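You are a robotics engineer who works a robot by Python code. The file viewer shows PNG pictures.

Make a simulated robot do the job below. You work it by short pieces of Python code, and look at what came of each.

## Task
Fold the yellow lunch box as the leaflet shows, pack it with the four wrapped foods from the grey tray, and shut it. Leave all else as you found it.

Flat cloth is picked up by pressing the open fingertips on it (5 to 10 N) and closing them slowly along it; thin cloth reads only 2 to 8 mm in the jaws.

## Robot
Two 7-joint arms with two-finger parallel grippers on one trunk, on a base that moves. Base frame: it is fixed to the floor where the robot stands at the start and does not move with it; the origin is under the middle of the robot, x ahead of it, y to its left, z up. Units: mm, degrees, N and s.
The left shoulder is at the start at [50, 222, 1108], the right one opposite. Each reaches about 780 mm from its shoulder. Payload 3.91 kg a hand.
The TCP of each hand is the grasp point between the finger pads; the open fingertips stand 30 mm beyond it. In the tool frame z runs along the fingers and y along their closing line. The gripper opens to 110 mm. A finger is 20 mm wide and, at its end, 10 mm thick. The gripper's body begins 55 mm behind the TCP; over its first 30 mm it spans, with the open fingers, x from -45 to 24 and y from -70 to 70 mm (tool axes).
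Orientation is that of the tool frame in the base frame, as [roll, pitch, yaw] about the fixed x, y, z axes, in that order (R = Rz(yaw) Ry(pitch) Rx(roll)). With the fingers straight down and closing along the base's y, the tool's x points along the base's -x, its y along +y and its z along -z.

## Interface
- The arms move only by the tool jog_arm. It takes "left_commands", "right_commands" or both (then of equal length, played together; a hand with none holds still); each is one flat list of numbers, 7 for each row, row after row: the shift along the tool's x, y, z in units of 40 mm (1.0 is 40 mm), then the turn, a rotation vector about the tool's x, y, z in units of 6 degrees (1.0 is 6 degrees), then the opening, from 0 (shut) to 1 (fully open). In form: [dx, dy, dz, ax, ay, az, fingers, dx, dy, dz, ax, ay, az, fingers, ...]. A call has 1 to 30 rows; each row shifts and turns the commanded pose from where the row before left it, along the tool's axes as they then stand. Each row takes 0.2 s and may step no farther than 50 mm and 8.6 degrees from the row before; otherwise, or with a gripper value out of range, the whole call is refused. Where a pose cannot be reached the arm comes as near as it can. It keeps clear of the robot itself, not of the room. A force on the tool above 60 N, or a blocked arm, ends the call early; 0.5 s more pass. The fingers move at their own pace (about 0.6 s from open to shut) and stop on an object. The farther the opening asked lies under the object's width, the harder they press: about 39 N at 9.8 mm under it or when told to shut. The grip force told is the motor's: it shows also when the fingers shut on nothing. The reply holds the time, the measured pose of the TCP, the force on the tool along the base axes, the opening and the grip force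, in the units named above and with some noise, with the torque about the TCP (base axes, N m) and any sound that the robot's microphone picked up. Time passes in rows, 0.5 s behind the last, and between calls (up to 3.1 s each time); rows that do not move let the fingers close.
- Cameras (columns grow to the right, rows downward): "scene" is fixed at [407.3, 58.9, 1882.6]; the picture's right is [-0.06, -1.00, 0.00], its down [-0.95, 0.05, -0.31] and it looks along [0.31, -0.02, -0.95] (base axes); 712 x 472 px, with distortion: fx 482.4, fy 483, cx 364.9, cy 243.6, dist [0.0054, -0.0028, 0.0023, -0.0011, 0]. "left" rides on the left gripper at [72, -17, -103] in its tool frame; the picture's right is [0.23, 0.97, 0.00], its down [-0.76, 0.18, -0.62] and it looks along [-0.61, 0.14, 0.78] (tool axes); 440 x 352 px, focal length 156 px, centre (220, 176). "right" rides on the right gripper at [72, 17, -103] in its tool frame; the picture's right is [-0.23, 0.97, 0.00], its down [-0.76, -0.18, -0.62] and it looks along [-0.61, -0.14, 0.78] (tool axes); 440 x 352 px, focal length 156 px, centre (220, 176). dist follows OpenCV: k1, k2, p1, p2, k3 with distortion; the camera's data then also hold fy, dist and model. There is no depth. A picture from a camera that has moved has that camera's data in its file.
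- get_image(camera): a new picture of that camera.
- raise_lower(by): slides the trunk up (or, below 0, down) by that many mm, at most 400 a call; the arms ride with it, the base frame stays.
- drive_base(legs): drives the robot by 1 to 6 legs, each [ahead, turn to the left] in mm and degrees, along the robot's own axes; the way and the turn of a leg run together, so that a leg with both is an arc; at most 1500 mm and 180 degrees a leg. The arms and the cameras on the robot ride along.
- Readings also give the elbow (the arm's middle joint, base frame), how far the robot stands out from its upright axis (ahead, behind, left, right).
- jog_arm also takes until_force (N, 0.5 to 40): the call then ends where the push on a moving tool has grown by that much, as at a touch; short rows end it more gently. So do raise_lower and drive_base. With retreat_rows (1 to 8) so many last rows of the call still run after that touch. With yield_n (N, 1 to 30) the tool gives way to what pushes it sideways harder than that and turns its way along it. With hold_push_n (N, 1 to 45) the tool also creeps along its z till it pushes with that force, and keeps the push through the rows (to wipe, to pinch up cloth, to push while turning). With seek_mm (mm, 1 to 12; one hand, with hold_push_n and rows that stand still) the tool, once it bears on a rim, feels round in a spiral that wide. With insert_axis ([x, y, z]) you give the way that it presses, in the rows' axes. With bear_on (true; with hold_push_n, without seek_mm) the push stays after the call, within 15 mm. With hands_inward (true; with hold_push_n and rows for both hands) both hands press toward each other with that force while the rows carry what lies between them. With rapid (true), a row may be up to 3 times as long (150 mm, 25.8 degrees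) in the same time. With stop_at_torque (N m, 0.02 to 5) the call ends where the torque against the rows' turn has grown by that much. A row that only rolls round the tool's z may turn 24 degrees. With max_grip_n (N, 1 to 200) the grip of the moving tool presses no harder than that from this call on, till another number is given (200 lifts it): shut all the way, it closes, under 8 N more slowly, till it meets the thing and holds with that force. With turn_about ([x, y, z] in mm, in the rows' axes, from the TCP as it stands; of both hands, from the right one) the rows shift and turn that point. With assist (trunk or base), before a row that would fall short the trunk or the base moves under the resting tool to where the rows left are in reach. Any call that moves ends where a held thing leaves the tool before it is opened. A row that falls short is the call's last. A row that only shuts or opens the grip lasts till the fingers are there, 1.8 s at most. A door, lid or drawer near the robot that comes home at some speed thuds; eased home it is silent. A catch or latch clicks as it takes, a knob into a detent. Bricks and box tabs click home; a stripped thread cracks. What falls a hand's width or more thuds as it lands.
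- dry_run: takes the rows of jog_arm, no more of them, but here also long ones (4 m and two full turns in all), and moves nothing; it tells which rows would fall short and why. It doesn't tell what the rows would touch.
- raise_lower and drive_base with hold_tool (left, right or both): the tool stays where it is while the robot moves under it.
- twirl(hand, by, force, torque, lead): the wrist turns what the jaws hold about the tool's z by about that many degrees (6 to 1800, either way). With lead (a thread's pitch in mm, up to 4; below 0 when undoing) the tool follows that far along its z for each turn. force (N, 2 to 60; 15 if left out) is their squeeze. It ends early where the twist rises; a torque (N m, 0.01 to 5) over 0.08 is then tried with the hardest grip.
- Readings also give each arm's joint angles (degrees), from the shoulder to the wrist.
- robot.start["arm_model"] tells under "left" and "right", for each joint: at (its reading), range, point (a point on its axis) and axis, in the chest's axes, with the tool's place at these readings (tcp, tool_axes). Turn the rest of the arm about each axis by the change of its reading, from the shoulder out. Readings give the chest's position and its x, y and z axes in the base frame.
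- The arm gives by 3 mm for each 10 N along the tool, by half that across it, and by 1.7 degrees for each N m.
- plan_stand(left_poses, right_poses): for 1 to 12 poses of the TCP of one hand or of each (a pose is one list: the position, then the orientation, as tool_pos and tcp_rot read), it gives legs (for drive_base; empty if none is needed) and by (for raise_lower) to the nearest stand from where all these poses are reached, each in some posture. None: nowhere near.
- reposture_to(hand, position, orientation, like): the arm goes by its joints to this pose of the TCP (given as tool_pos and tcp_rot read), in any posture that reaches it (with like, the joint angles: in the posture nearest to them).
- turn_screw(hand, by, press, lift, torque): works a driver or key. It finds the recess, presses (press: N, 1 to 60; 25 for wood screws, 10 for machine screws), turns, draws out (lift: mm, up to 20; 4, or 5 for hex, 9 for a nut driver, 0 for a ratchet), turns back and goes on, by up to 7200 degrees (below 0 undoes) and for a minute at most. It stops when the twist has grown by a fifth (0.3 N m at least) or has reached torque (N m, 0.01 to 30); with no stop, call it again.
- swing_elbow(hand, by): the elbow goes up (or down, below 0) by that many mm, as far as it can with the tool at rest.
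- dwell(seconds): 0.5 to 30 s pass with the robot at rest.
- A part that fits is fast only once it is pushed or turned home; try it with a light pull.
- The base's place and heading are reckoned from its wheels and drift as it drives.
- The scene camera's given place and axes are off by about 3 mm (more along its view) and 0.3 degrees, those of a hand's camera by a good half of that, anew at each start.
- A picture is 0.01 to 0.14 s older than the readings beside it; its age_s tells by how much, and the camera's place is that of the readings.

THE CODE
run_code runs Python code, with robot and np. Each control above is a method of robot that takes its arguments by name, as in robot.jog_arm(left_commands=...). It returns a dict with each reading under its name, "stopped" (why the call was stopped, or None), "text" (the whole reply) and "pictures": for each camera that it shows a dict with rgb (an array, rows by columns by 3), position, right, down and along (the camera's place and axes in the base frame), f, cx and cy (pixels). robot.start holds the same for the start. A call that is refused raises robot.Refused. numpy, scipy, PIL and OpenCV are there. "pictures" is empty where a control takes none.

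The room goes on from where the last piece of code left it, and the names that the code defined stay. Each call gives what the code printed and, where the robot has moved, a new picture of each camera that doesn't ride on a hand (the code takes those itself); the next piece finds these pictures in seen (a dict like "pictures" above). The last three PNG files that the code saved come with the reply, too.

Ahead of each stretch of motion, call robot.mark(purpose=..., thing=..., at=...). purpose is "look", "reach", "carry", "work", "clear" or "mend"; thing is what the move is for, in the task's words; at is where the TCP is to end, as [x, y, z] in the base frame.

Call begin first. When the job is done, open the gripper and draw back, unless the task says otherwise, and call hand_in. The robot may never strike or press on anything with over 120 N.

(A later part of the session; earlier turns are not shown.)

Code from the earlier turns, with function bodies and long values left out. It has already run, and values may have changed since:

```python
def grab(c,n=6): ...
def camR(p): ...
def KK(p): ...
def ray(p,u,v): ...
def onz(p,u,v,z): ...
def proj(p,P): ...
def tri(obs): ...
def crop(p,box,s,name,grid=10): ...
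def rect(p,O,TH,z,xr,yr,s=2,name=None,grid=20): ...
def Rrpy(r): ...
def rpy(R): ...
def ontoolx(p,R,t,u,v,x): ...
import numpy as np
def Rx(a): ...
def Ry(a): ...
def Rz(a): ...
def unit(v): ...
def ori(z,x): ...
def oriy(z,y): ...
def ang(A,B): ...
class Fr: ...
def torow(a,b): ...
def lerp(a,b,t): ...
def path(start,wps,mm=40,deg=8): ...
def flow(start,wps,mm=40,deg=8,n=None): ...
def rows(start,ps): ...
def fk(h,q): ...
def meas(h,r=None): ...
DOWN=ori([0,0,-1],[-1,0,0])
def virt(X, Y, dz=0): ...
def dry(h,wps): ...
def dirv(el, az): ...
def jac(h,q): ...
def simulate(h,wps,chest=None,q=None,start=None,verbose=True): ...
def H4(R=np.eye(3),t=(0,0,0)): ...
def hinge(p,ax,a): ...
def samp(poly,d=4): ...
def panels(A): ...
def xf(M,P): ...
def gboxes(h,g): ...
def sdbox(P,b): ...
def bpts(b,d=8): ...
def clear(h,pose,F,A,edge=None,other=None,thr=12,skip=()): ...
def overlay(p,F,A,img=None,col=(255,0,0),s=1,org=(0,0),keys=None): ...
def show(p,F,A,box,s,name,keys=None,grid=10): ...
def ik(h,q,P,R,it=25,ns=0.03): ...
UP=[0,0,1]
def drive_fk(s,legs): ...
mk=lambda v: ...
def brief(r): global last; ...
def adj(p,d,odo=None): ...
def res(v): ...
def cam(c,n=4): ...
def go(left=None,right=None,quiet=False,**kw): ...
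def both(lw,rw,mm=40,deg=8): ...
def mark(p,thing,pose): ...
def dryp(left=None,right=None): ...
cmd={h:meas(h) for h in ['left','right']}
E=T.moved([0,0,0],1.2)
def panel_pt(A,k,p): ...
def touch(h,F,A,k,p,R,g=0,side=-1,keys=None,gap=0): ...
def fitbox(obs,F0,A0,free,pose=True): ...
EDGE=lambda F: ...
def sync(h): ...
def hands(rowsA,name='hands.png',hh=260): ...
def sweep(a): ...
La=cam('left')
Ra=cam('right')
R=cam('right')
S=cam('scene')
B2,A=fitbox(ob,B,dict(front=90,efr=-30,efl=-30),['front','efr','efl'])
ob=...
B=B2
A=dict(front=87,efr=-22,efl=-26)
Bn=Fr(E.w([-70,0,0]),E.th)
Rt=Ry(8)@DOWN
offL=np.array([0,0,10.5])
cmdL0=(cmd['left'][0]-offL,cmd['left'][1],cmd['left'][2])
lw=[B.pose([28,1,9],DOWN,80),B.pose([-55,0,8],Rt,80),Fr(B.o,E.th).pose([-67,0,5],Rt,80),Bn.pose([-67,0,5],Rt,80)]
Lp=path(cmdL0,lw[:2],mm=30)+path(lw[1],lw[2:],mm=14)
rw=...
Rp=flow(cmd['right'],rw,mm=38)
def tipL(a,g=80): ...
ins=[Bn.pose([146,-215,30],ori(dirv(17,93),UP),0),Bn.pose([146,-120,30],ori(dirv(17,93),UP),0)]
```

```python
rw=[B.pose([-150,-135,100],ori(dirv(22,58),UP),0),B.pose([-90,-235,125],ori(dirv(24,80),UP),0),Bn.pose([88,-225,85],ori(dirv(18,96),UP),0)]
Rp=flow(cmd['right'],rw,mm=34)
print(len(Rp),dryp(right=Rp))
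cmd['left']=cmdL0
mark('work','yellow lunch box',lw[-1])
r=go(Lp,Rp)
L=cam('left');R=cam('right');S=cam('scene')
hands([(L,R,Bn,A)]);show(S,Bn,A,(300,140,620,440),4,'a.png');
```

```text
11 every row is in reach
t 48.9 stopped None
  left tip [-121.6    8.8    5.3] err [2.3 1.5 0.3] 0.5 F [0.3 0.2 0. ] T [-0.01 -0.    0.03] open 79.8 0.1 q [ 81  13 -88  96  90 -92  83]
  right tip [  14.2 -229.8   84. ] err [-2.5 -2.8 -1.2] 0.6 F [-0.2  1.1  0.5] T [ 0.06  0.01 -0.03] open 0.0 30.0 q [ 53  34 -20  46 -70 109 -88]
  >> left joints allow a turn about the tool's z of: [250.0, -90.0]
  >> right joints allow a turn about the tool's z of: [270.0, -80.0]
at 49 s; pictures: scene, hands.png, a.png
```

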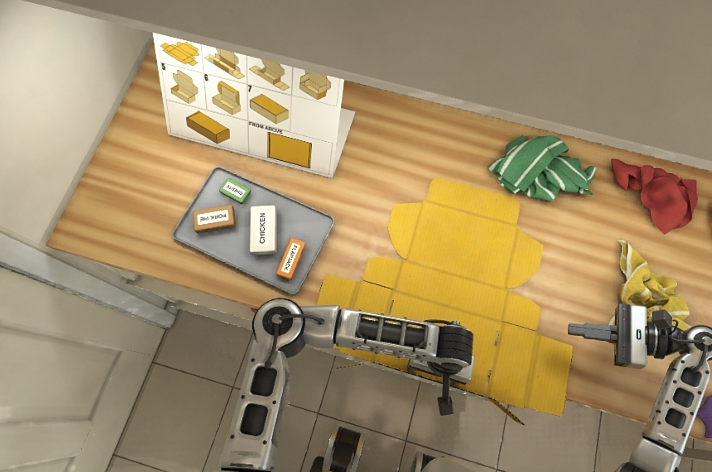

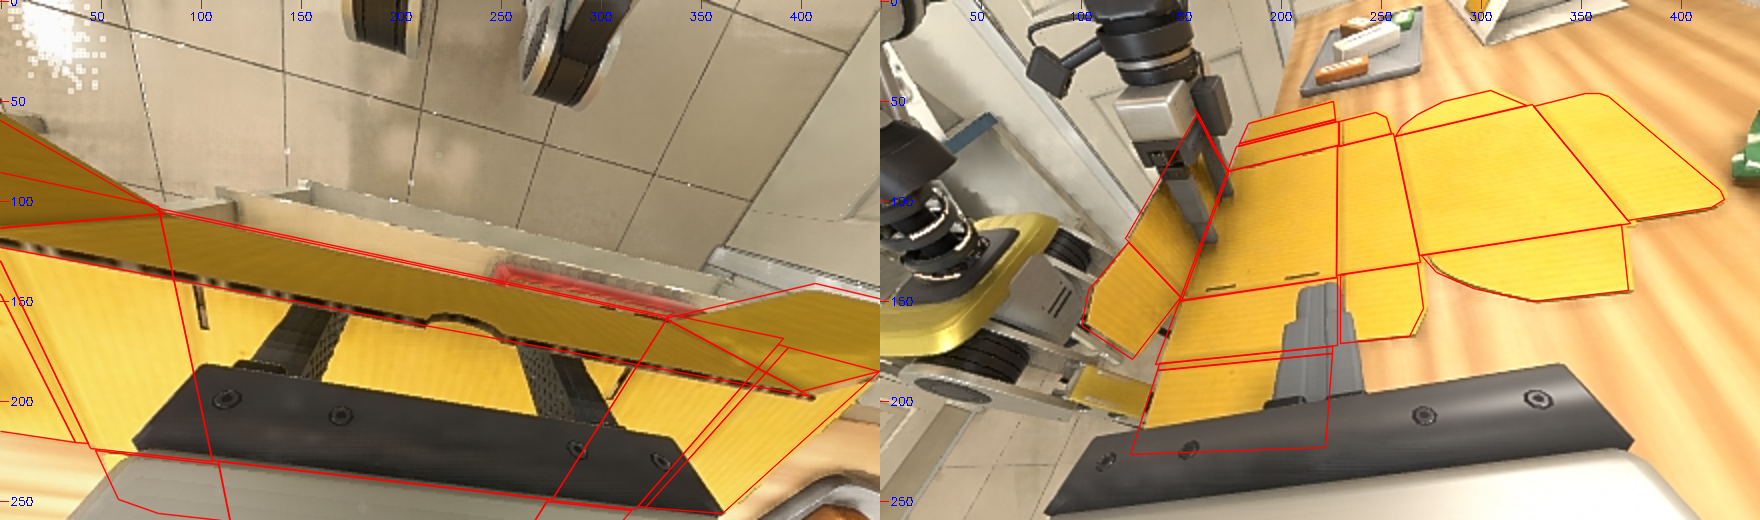

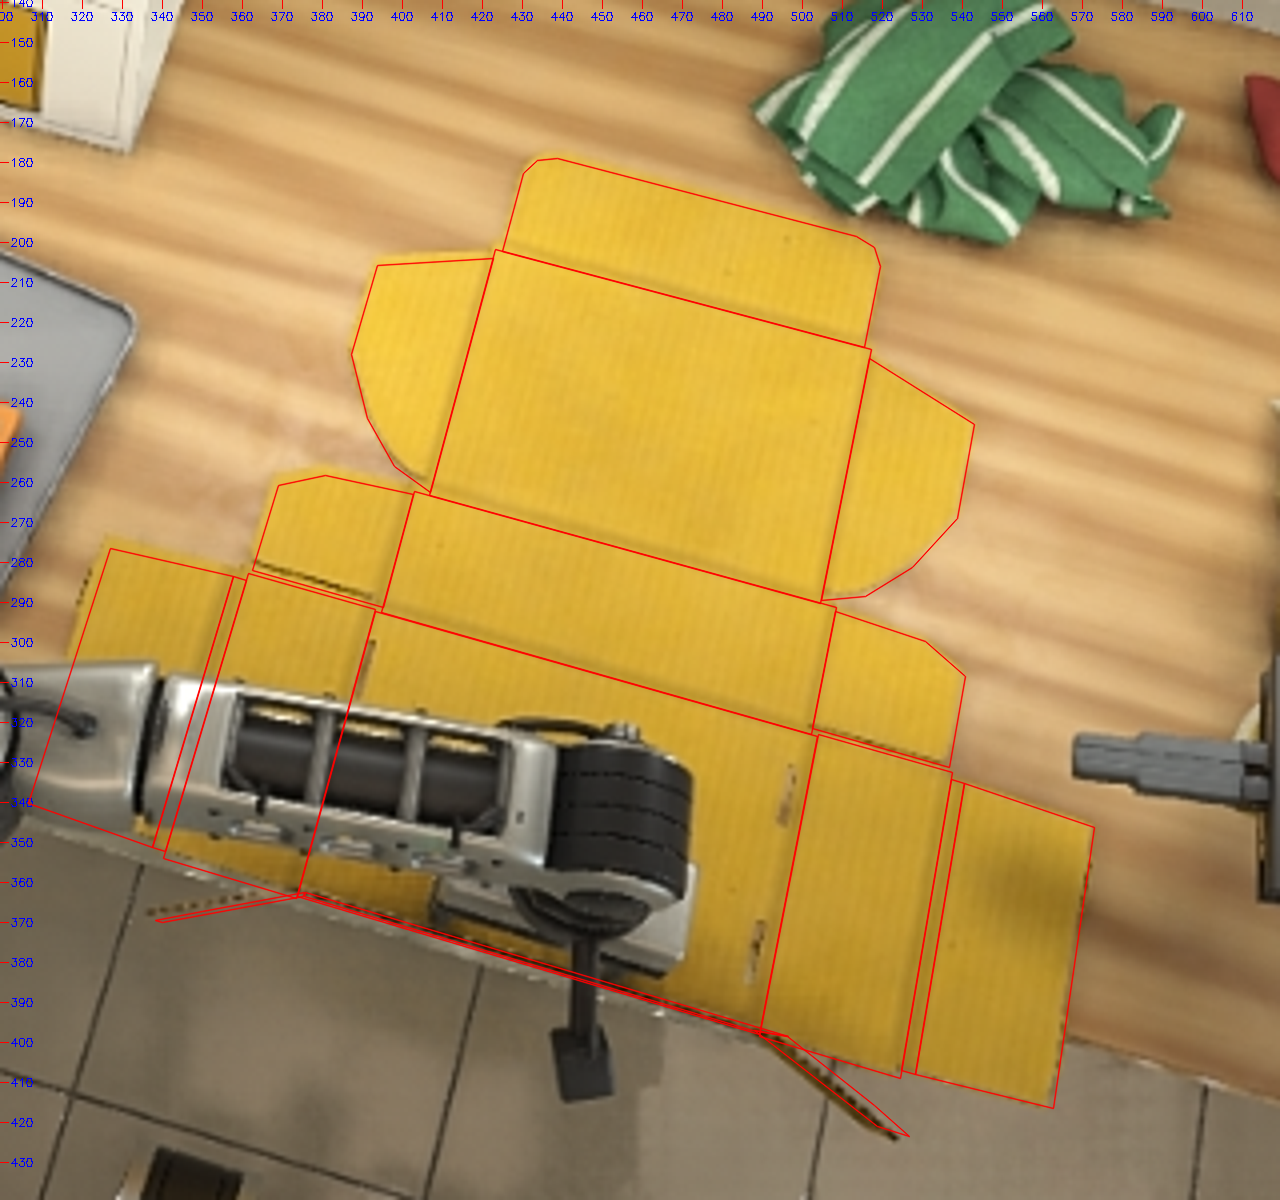

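```python
B=Bn.moved([1.5,1,0],-.3)
mark('reach','back wall of the lunch box',B.pose([133,-225,85],ori(dirv(18,96),UP),0))
r=robot.drive_base(legs=[[45,0]],hold_tool='left');last=r;sync('left');sync('right');brief(r);print(r['robot x, y, heading'],r['chest position'])
L=cam('left');R=cam('right');S=cam('scene')
hands([(L,R,B,A)]);crop(R,(80,40,420,200),5,'a.png');
```

```text
t 50.6 stopped None
  left tip [-68.6   1.6   6.2] err [0. 0. 0.] 0.0 F [-0.4 -0.8 -0.6] T [-0.01 -0.01  0.02] open 79.8 0.1 q [ 80  14 -88 106  89 -91  92]
  right tip [ 129.4 -227.2   83.9] err [0. 0. 0.] 0.0 F [ 0.7 -0.8 -0.5] T [0.01 0.   0.02] open 0.0 30.3 q [ 53  34 -20  46 -70 109 -88]
[164.8, 40.9, -20.7] [166.2, 40.4, 1109.9]
at 51 s; pictures: scene, hands.png, a.png
```

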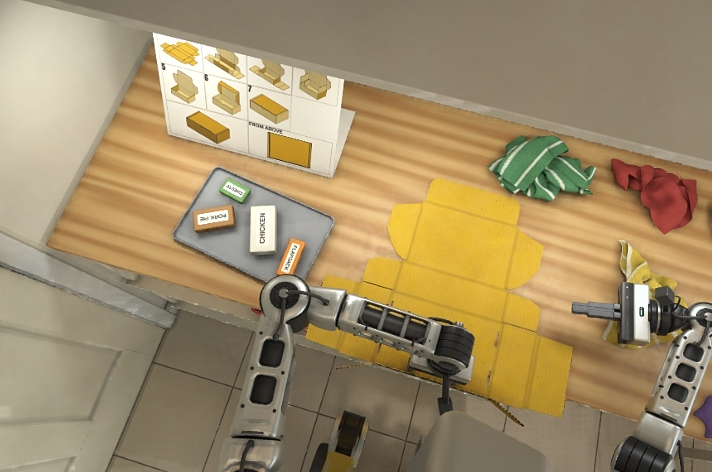

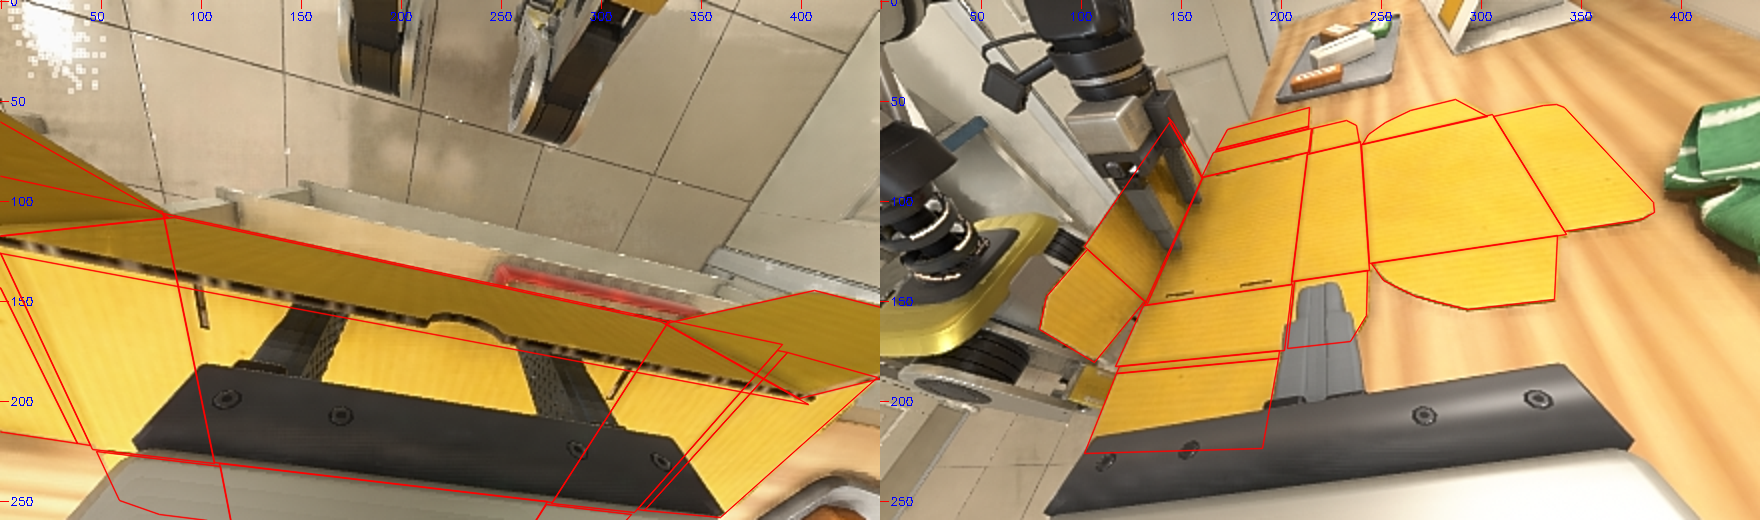

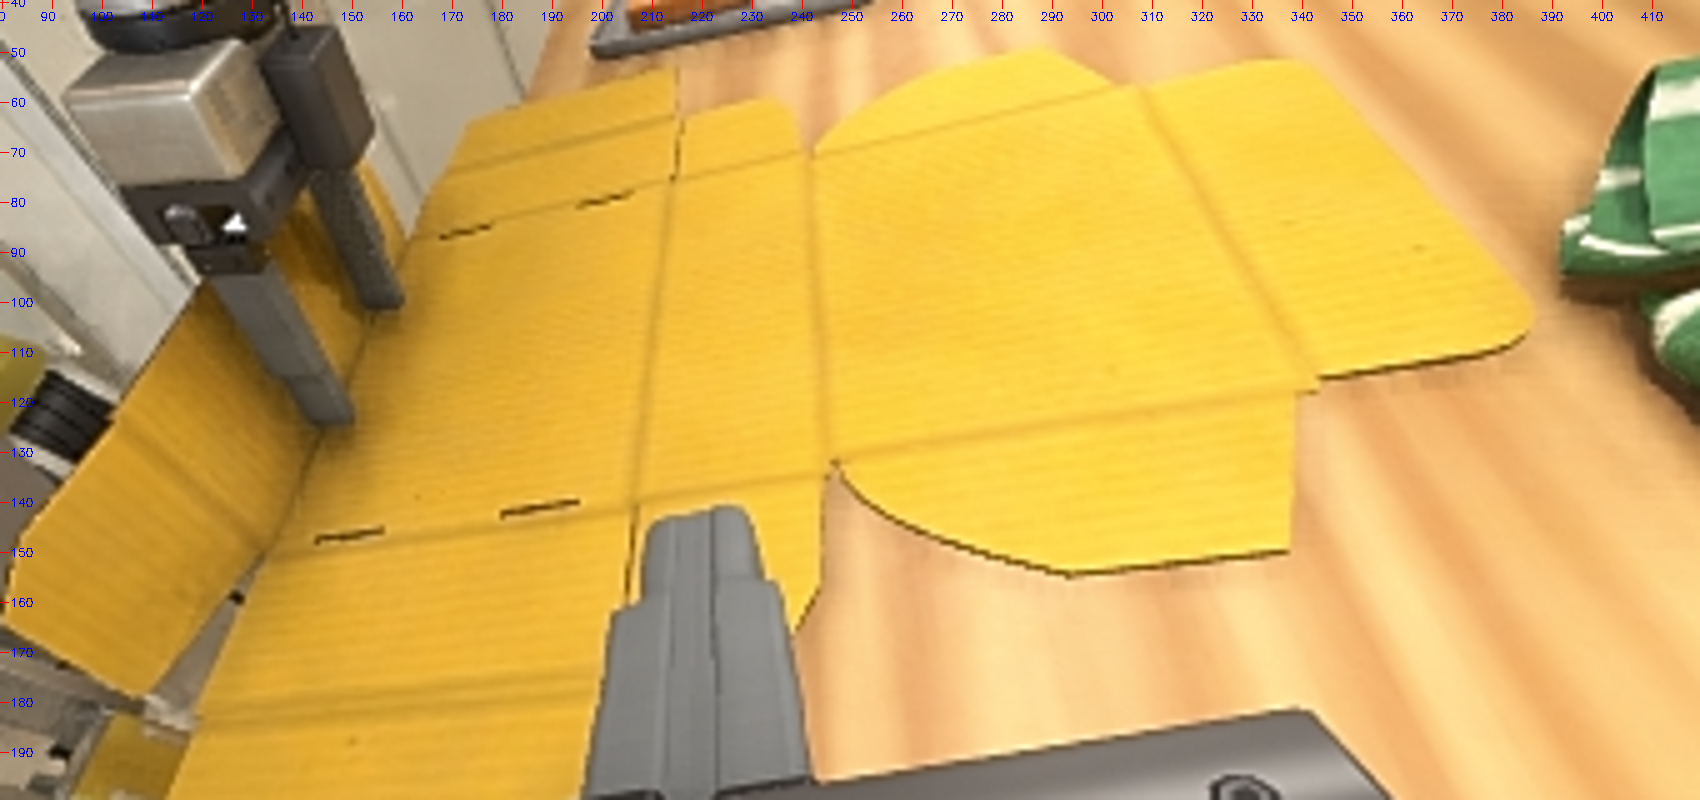

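```python
A['front']=86;ed=EDGE(B);print(ed)
def tipL(a,g=80): return B.pose(xf(hinge([ed,0,-2],[0,-1,0],a),[[-67,0,1.2]])[0],Ry(8-a*.6)@DOWN,g)
Ri=ori(dirv(15,97),UP)
Lp=[tipL(a) for a in (0,3,7,11,15,19,22,24)]
Rp=flow(cmd['right'],[B.pose([130,-216,42],Ri,0)],n=8)
ins=B.pose([130,-118,42],Ri,0)
print(dryp(right=Rp+path(Rp[-1],[ins])))
mark('work','yellow lunch box',Lp[-1])
r=go(Lp,Rp)
L=cam('left');R=cam('right');S=cam('scene');At=dict(A,edge=ed,tip=22)
hands([(L,R,B,At)]);show(S,B,At,(300,140,620,440),4,'a.png');
```

```text
-36.29999999999997
every row is in reach
t 52.6 stopped None
  left tip [-65.5  -1.8  -9.7] err [ 0.2 -1.9  1.9] 0.2 F [ 0.3 -0.1  5. ] T [ 0.01 -0.06  0.01] open 79.8 0.1 q [ 81  13 -94 115  74 -90 103]
  right tip [ 129.3 -218.2   41.9] err [-0.6 -2.1  0. ] 0.4 F [ 0.5 -0.3  0.3] T [-0.02 -0.01  0.02] open 0.0 30.3 q [ 53  31 -22  38 -71 109 -97]
  >> left joints allow a turn about the tool's z of: [280.0, -80.0]
  >> right joints allow a turn about the tool's z of: [270.0, -70.0]
at 53 s; pictures: scene, hands.png, a.png
```

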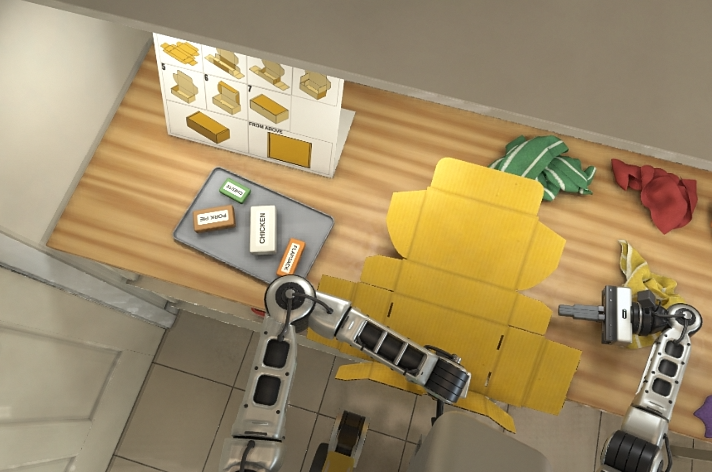

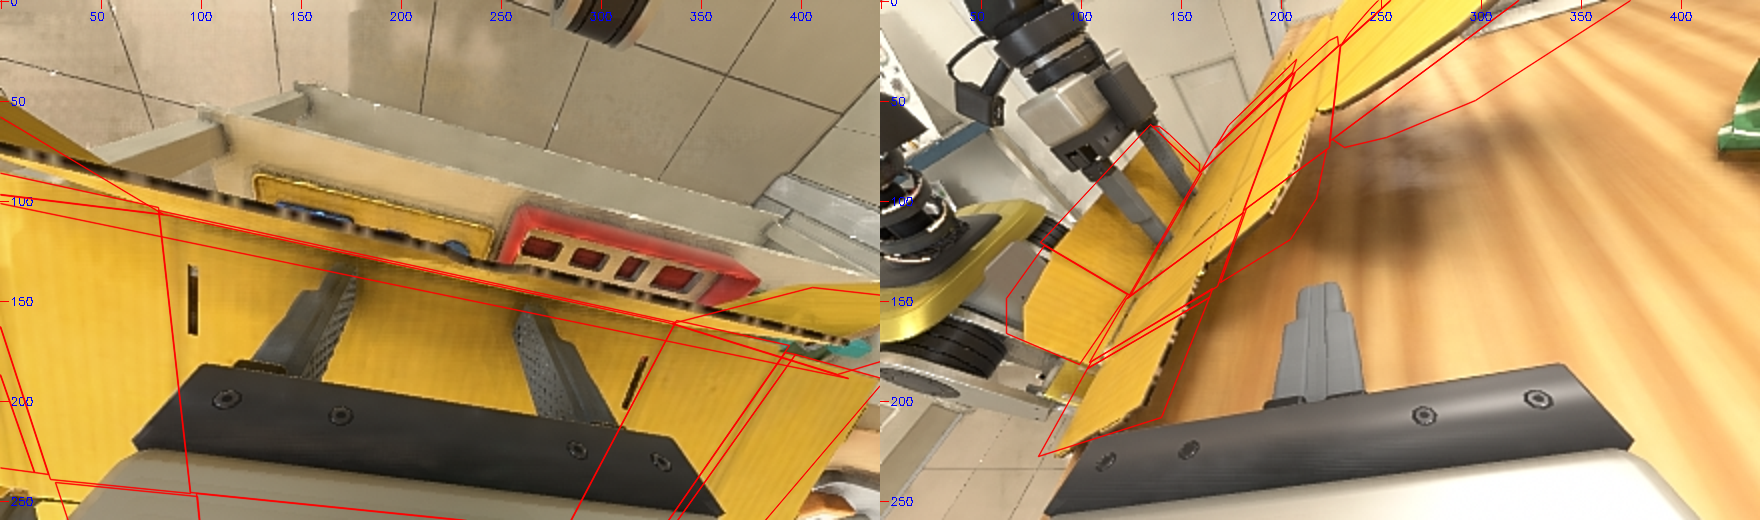

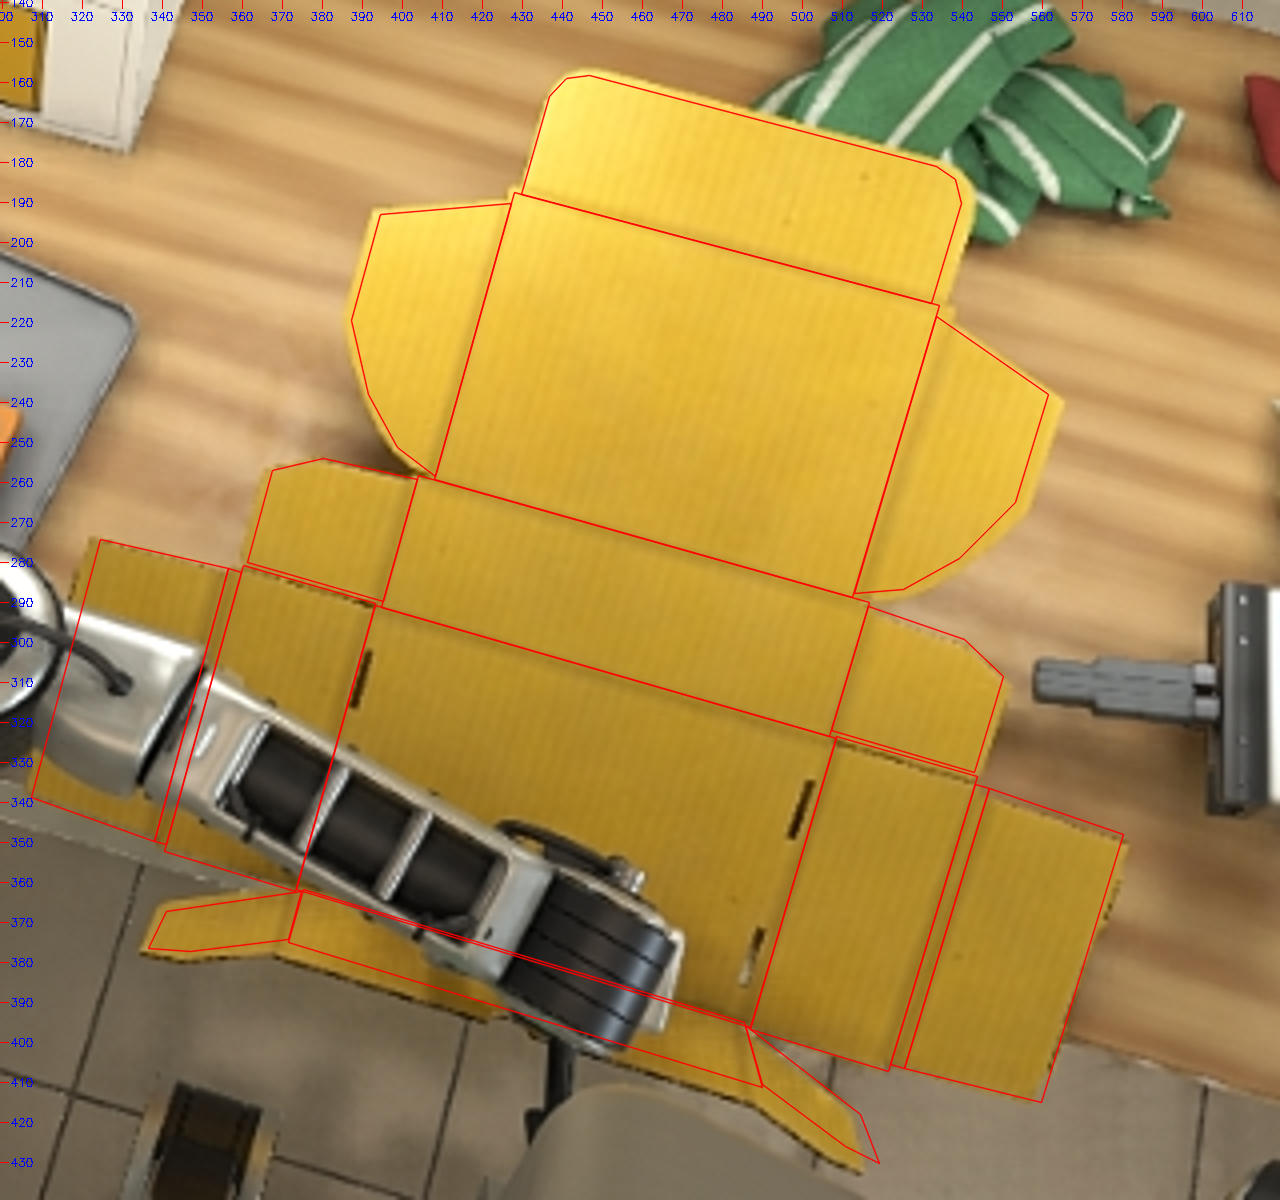

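```python
cmd['right']=(cmd['right'][0]+B.R@[-.5,-2,0],cmd['right'][1],0)
ins=B.pose([131,-116,39],Ri,0)
for t in (26,19): print(clear('right',ins,B,dict(A,edge=ed,tip=t),ed,thr=8))
Rh=Ry(-26)@DOWN
holdp=B.pose([9,-8,-5.5],Rh,90)
print(clear('left',B.pose([9,-8,3.5],Rh,90),B,dict(A,back=143,lid=-22),thr=15))
lw=[B.pose([-62,-2,10],Ry(-9)@DOWN,82),B.pose([-35,-5,26],Ry(-17)@DOWN,86),B.pose([6,-8,30],Rh,90),B.pose([9,-8,18],Rh,90)]
Lp=path(cmd['left'],lw[:1],mm=7)+path(lw[0],lw[1:],mm=25)+path(lw[-1],[holdp],mm=6)
print(dryp(left=Lp))
mark('reach','back wall of the lunch box',ins)
go(right=path(cmd['right'],[ins],mm=25),quiet=True)
mark('work','yellow lunch box',holdp)
r=go(Lp)
L=cam('left');R=cam('right');S=cam('scene');A['back']=47
hands([(L,R,B,A)]);show(S,B,A,(300,140,620,440),4,'a.png');
```

```text
[(2.2, 'body', 'ebr'), (7.0, 'body', 'ir')]
[(-7.7, 'fb2', 'ebr'), (-1.9, 'fa2', 'ebr'), (-1.6, 'fb', 'ebr'), (1.4, 'fa', 'ebr'), (2.1, 'fb', 'back'), (2.3, 'body', 'ir'), (5.0, 'fa', 'back'), (5.6, 'body2', 'ir'), (6.2, 'body', 'ebr'), (6.8, 'body', 'wr')]
[(-35.1, 'wrist', 'tuck'), (-25.0, 'body2', 'lid'), (-19.8, 'wrist', 'lid'), (-14.9, 'body', 'lid'), (-0.5, 'fa', 'base'), (-0.5, 'fb', 'base'), (12.4, 'fa2', 'lid'), (12.4, 'fb2', 'lid'), (14.8, 'cam', 'front')]
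every row is in reach
t 57.0 stopped None
  left tip [11.9 -9.3 10.5] err [ 2.2 -1.3 15.6] 1.5 F [ 0.9  5.7 34.8] T [ 0.31 -0.25 -0.08] open 90.2 0.3 q [ 86  11 -99 113  56 -90 105]
  right tip [ 130.7 -113.7   35.8] err [-0.2  2.4 -2.8] 0.9 F [ -2.5  -2.  -10.2] T [-0.17 -0.16  0.04] open 0.0 30.3 q [ 46  25 -23  54 -72  96 -87]
  >> left joints allow a turn about the tool's z of: [290.0, -100.0]
at 58 s; pictures: scene, hands.png, a.png
```

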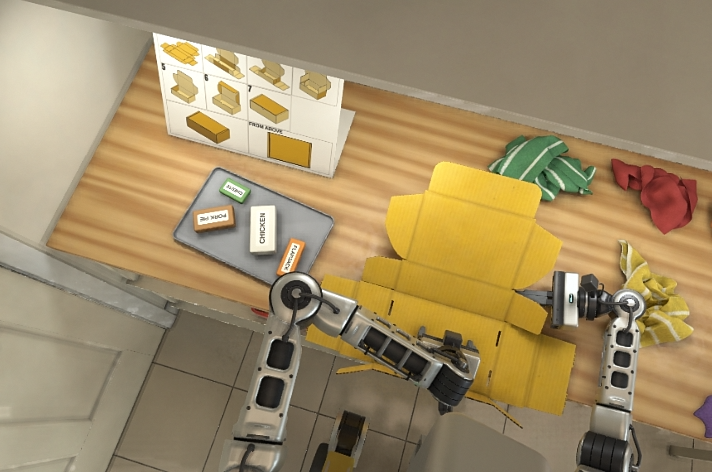

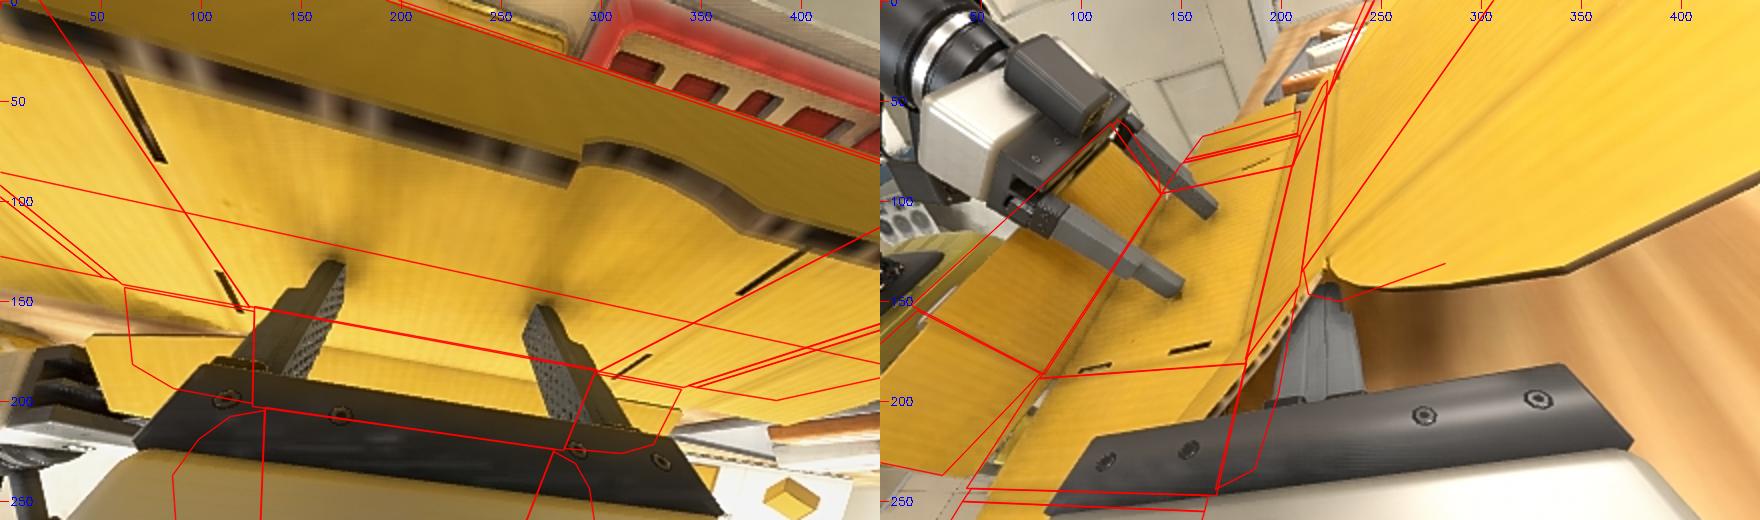

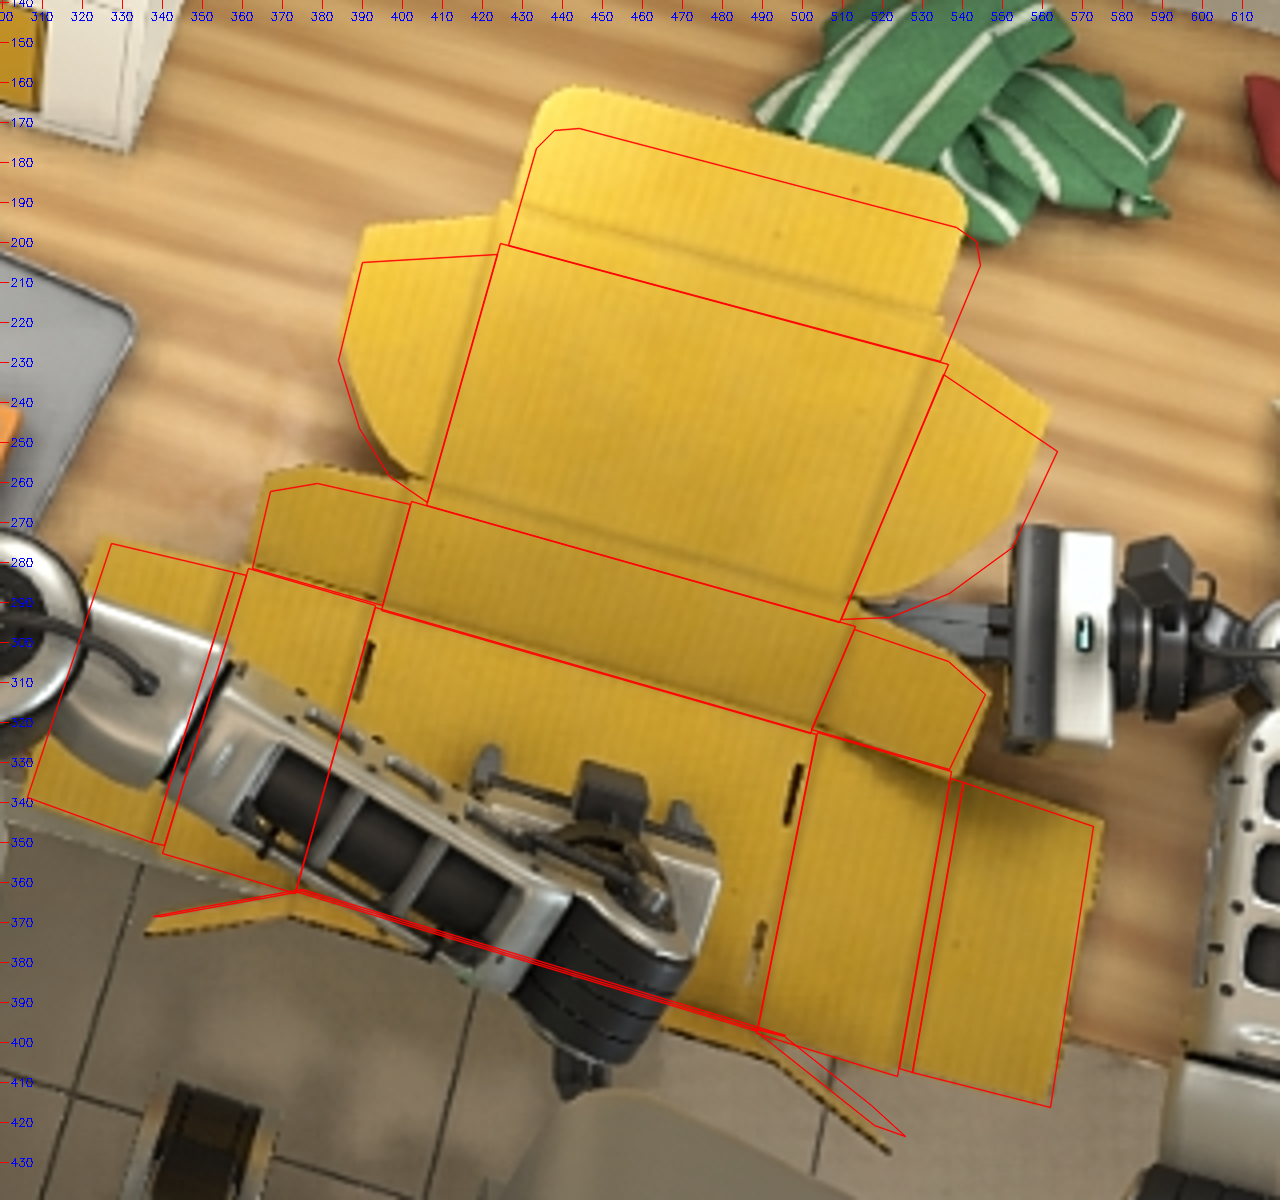

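```python
def gboxes(h,g):
    cy=-17 if h=='left' else 17;o=g/2
    return {'fa':((-9.5,o,2),(9.5,o+9,29.5)),'fb':((-9.5,-o-9,2),(9.5,-o,29.5)),
      'fa2':((-11,o,-55),(11,o+14,2)),'fb2':((-11,-o-14,-55),(11,-o,2)),
      'body':((-24,-70,-100),(24,70,-55)),'lump':((-45,-20,-102),(-24,20,-55)),
      'cam':((55,cy-20,-140),(100,cy+20,-90)),'wrist':((-43,-43,-235),(43,43,-100))}
def sweepb(a):
    el=np.interp(a,[45,70,100,125],[15,9,14,24]);az=np.interp(a,[45,90,125],[97,100,98])
    return touch('right',B,dict(back=a),'back',(np.interp(a,[45,70,120],[141,140,136]),np.interp(a,[45,100],[-115,-110])),ori(dirv(el,az),UP))
an=[50,58,66,75,85,95,105,114,122]
sw=[sweepb(a) for a in an]
for a,p in zip(an,sw): print(a,B.l(p[0]+30*p[1][:,2]),clear('right',p,B,dict(A,back=a),ed,cmd['left'],thr=6,skip=('back',)))
print(dryp(right=sw))
mark('work','back wall of the lunch box',sw[4])
r=go(right=sw[:5],until_force=7)
L=cam('left');R=cam('right');S=cam('scene');A['back']=85
hands([(L,R,B,A)]);show(S,B,A,(300,140,620,440),4,'a.png');
```

```text
50 [ 129.45 -114.55   37.34] [(-4.7, 'fb2', 'ebr'), (-1.1, 'fb', 'ebr')]
58 [ 123.03 -113.82   43.98] [(-3.1, 'fb2', 'ebr'), (-0.2, 'fb', 'ebr')]
66 [ 115.3  -113.09   49.79] [(-2.4, 'fb2', 'ebr'), (-0.1, 'fb', 'ebr'), (4.9, 'fb', 'lid')]
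75 [ 105.79 -112.27   54.56] [(-1.3, 'fb2', 'ebr'), (0.2, 'fb', 'ebr'), (3.8, 'fb', 'lid'), (5.6, 'fb', 'wr')]
85 [  94.67 -111.36   57.66] [(-0.5, 'fb2', 'ebr'), (0.8, 'fb', 'ebr'), (2.7, 'fb', 'lid'), (4.6, 'fb', 'wr')]
95 [  83.32 -110.45   58.6 ] [(-0.4, 'fb2', 'ebr'), (0.3, 'fb', 'ebr'), (2.0, 'fb', 'lid'), (3.8, 'fb', 'wr')]
105 [  74.56 -110.     58.06] [(0.8, 'fb', 'ebr'), (0.8, 'fb2', 'ebr'), (4.1, 'fb', 'lid'), (5.3, 'fb', 'wr')]
114 [  65.67 -110.     55.98] [(0.1, 'fb', 'ebr'), (1.5, 'fb2', 'ebr'), (5.7, 'fb', 'lid')]
122 [  58.55 -110.     53.43] [(0.6, 'fb', 'ebr'), (2.8, 'fb2', 'ebr')]
every row is in reach
t 59.7 stopped None
  left tip [13.2 -9.   4.2] err [ 3.7 -0.8  9.4] 1.2 F [ 0.6  3.  22.6] T [ 0.17 -0.14 -0.27] open 90.2 0.1 q [ 85  11 -99 113  56 -89 105]
  right tip [  95.  -111.3   60. ] err [0.2 0.1 2.4] 0.4 F [ 3.5 -0.8 -4.4] T [-0.11 -0.01 -0.1 ] open 0.0 30.5 q [ 39  28 -20  67 -67  96 -82]
  >> right joints allow a turn about the tool's z of: [270.0, -90.0]
at 60 s; pictures: scene, hands.png, a.png
```

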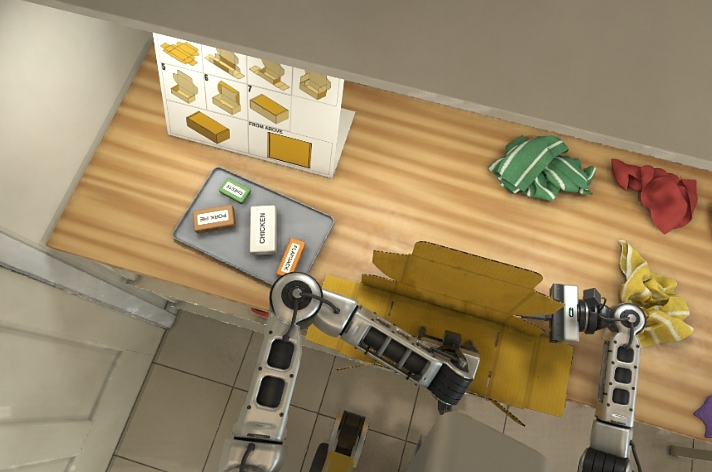

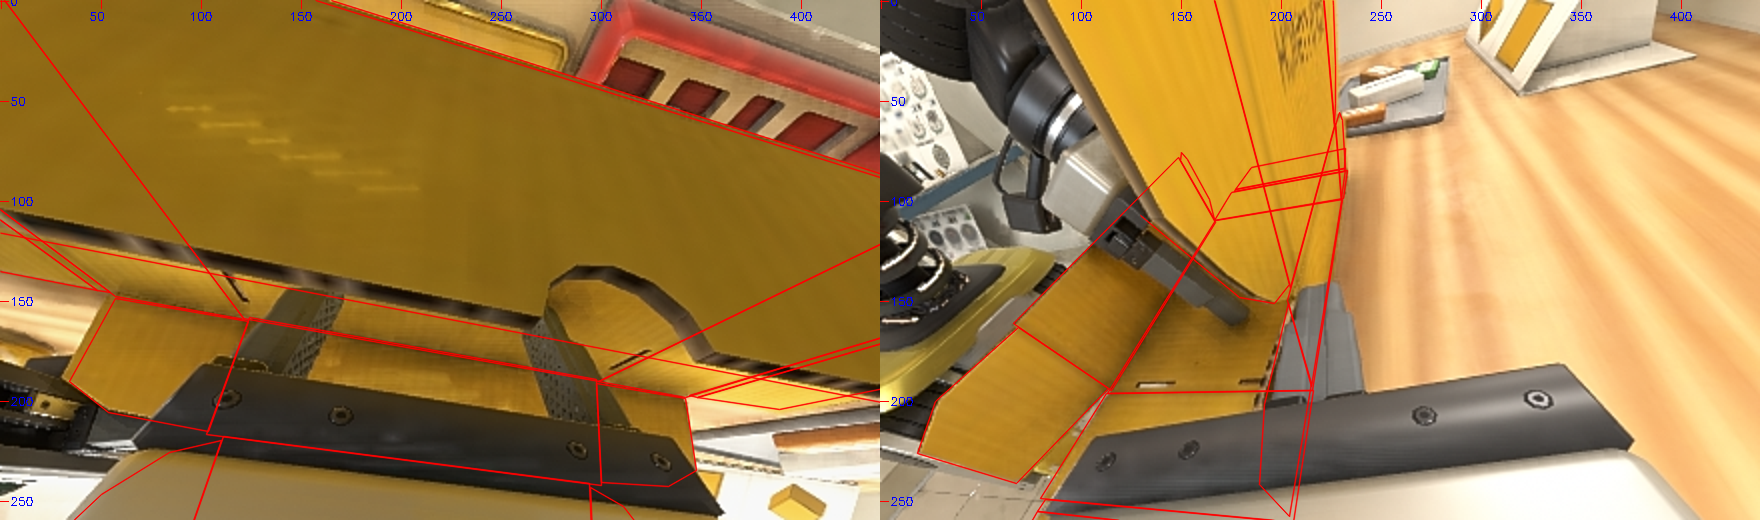

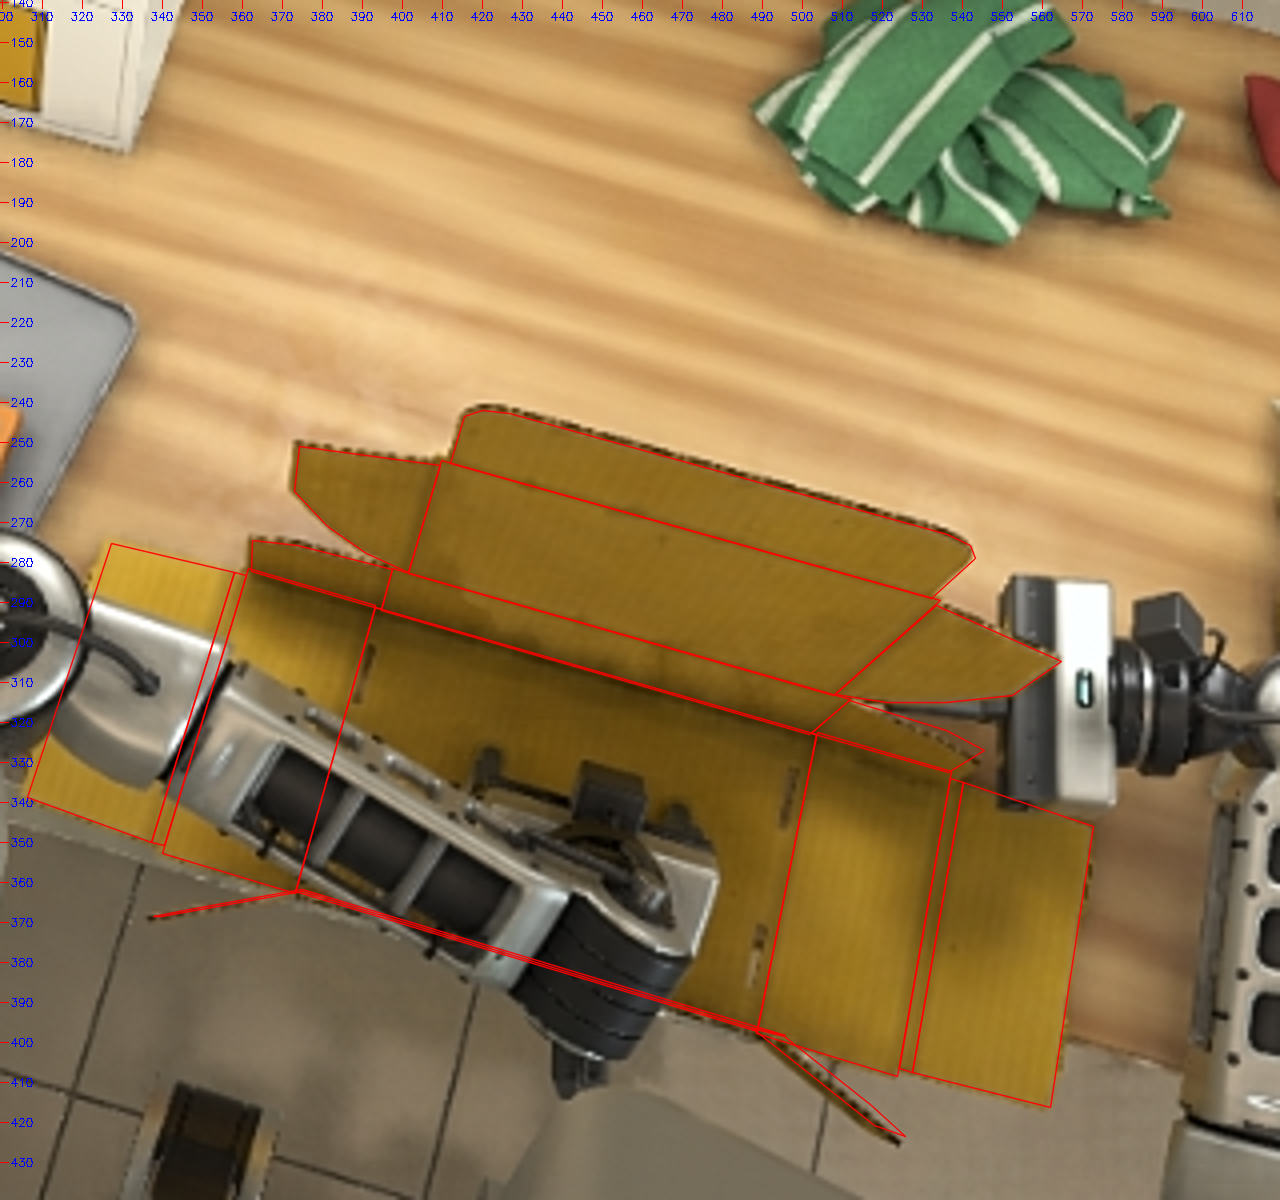

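```python
def roll_about(pose,pt,Rd):
    c=pose[0]+pose[1]@np.array(pt,float);Rw=B.R@Rd@B.R.T
    return (c+Rw@(pose[0]-c),Rw@pose[1],pose[2])
Lp=[roll_about(cmd['left'],[8,0,28],Ry(-a)) for a in (3.5,7,10.5,14)]
m=roll_about(meas('left'),[8,0,28],Ry(-14))
print(clear('left',m,B,dict(A,back=130),thr=15),dryp(left=Lp));simulate('left',Lp[-1:])
sw=[sweepb(a) for a in (92,99,106,113)]
mark('work','back wall of the lunch box',sweepb(130))
r=go(Lp,sw)
print(B.l(r['left_elbow']))
R=cam('right');S=cam('scene');A['back']=113
show(R,B,A,(0,0,440,260),3,'b.png',grid=50);show(S,B,A,(240,220,660,472),3,'a.png');
```

```text
[(0.2, 'fb', 'base'), (0.4, 'fa', 'base'), (1.9, 'lump', 'lid'), (4.0, 'body', 'front'), (4.6, 'wrist', 'lid'), (5.5, 'wrist', 'tuck')] every row is in reach
left 0 [  84    8 -107  118   40  -95  116] err 0 0 worst 0 elb [345. 243. -35.] wr [ 255.  -23. -102.]
t 60.9 stopped None
  left tip [11.5 -9.2  6.8] err [ 2.6 -0.9  9.9] 1.6 F [-0.9  4.  25.5] T [-0.01 -0.28 -0.33] open 90.2 0.0 q [  86    7 -107  119   40  -95  116]
  right tip [  70.4 -109.3   59.7] err [3.  0.7 3.4] 0.8 F [ 6.5  0.5 -1.9] T [-0.01 -0.14 -0.14] open 0.0 29.7 q [ 35  32 -19  81 -71  92 -74]
  >> left joints allow a turn about the tool's z of: [200.0, -120.0]
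  >> right joints allow a turn about the tool's z of: [260.0, -100.0]
[-35.78 254.77 239.  ]
at 61 s; pictures: scene, b.png, a.png
```

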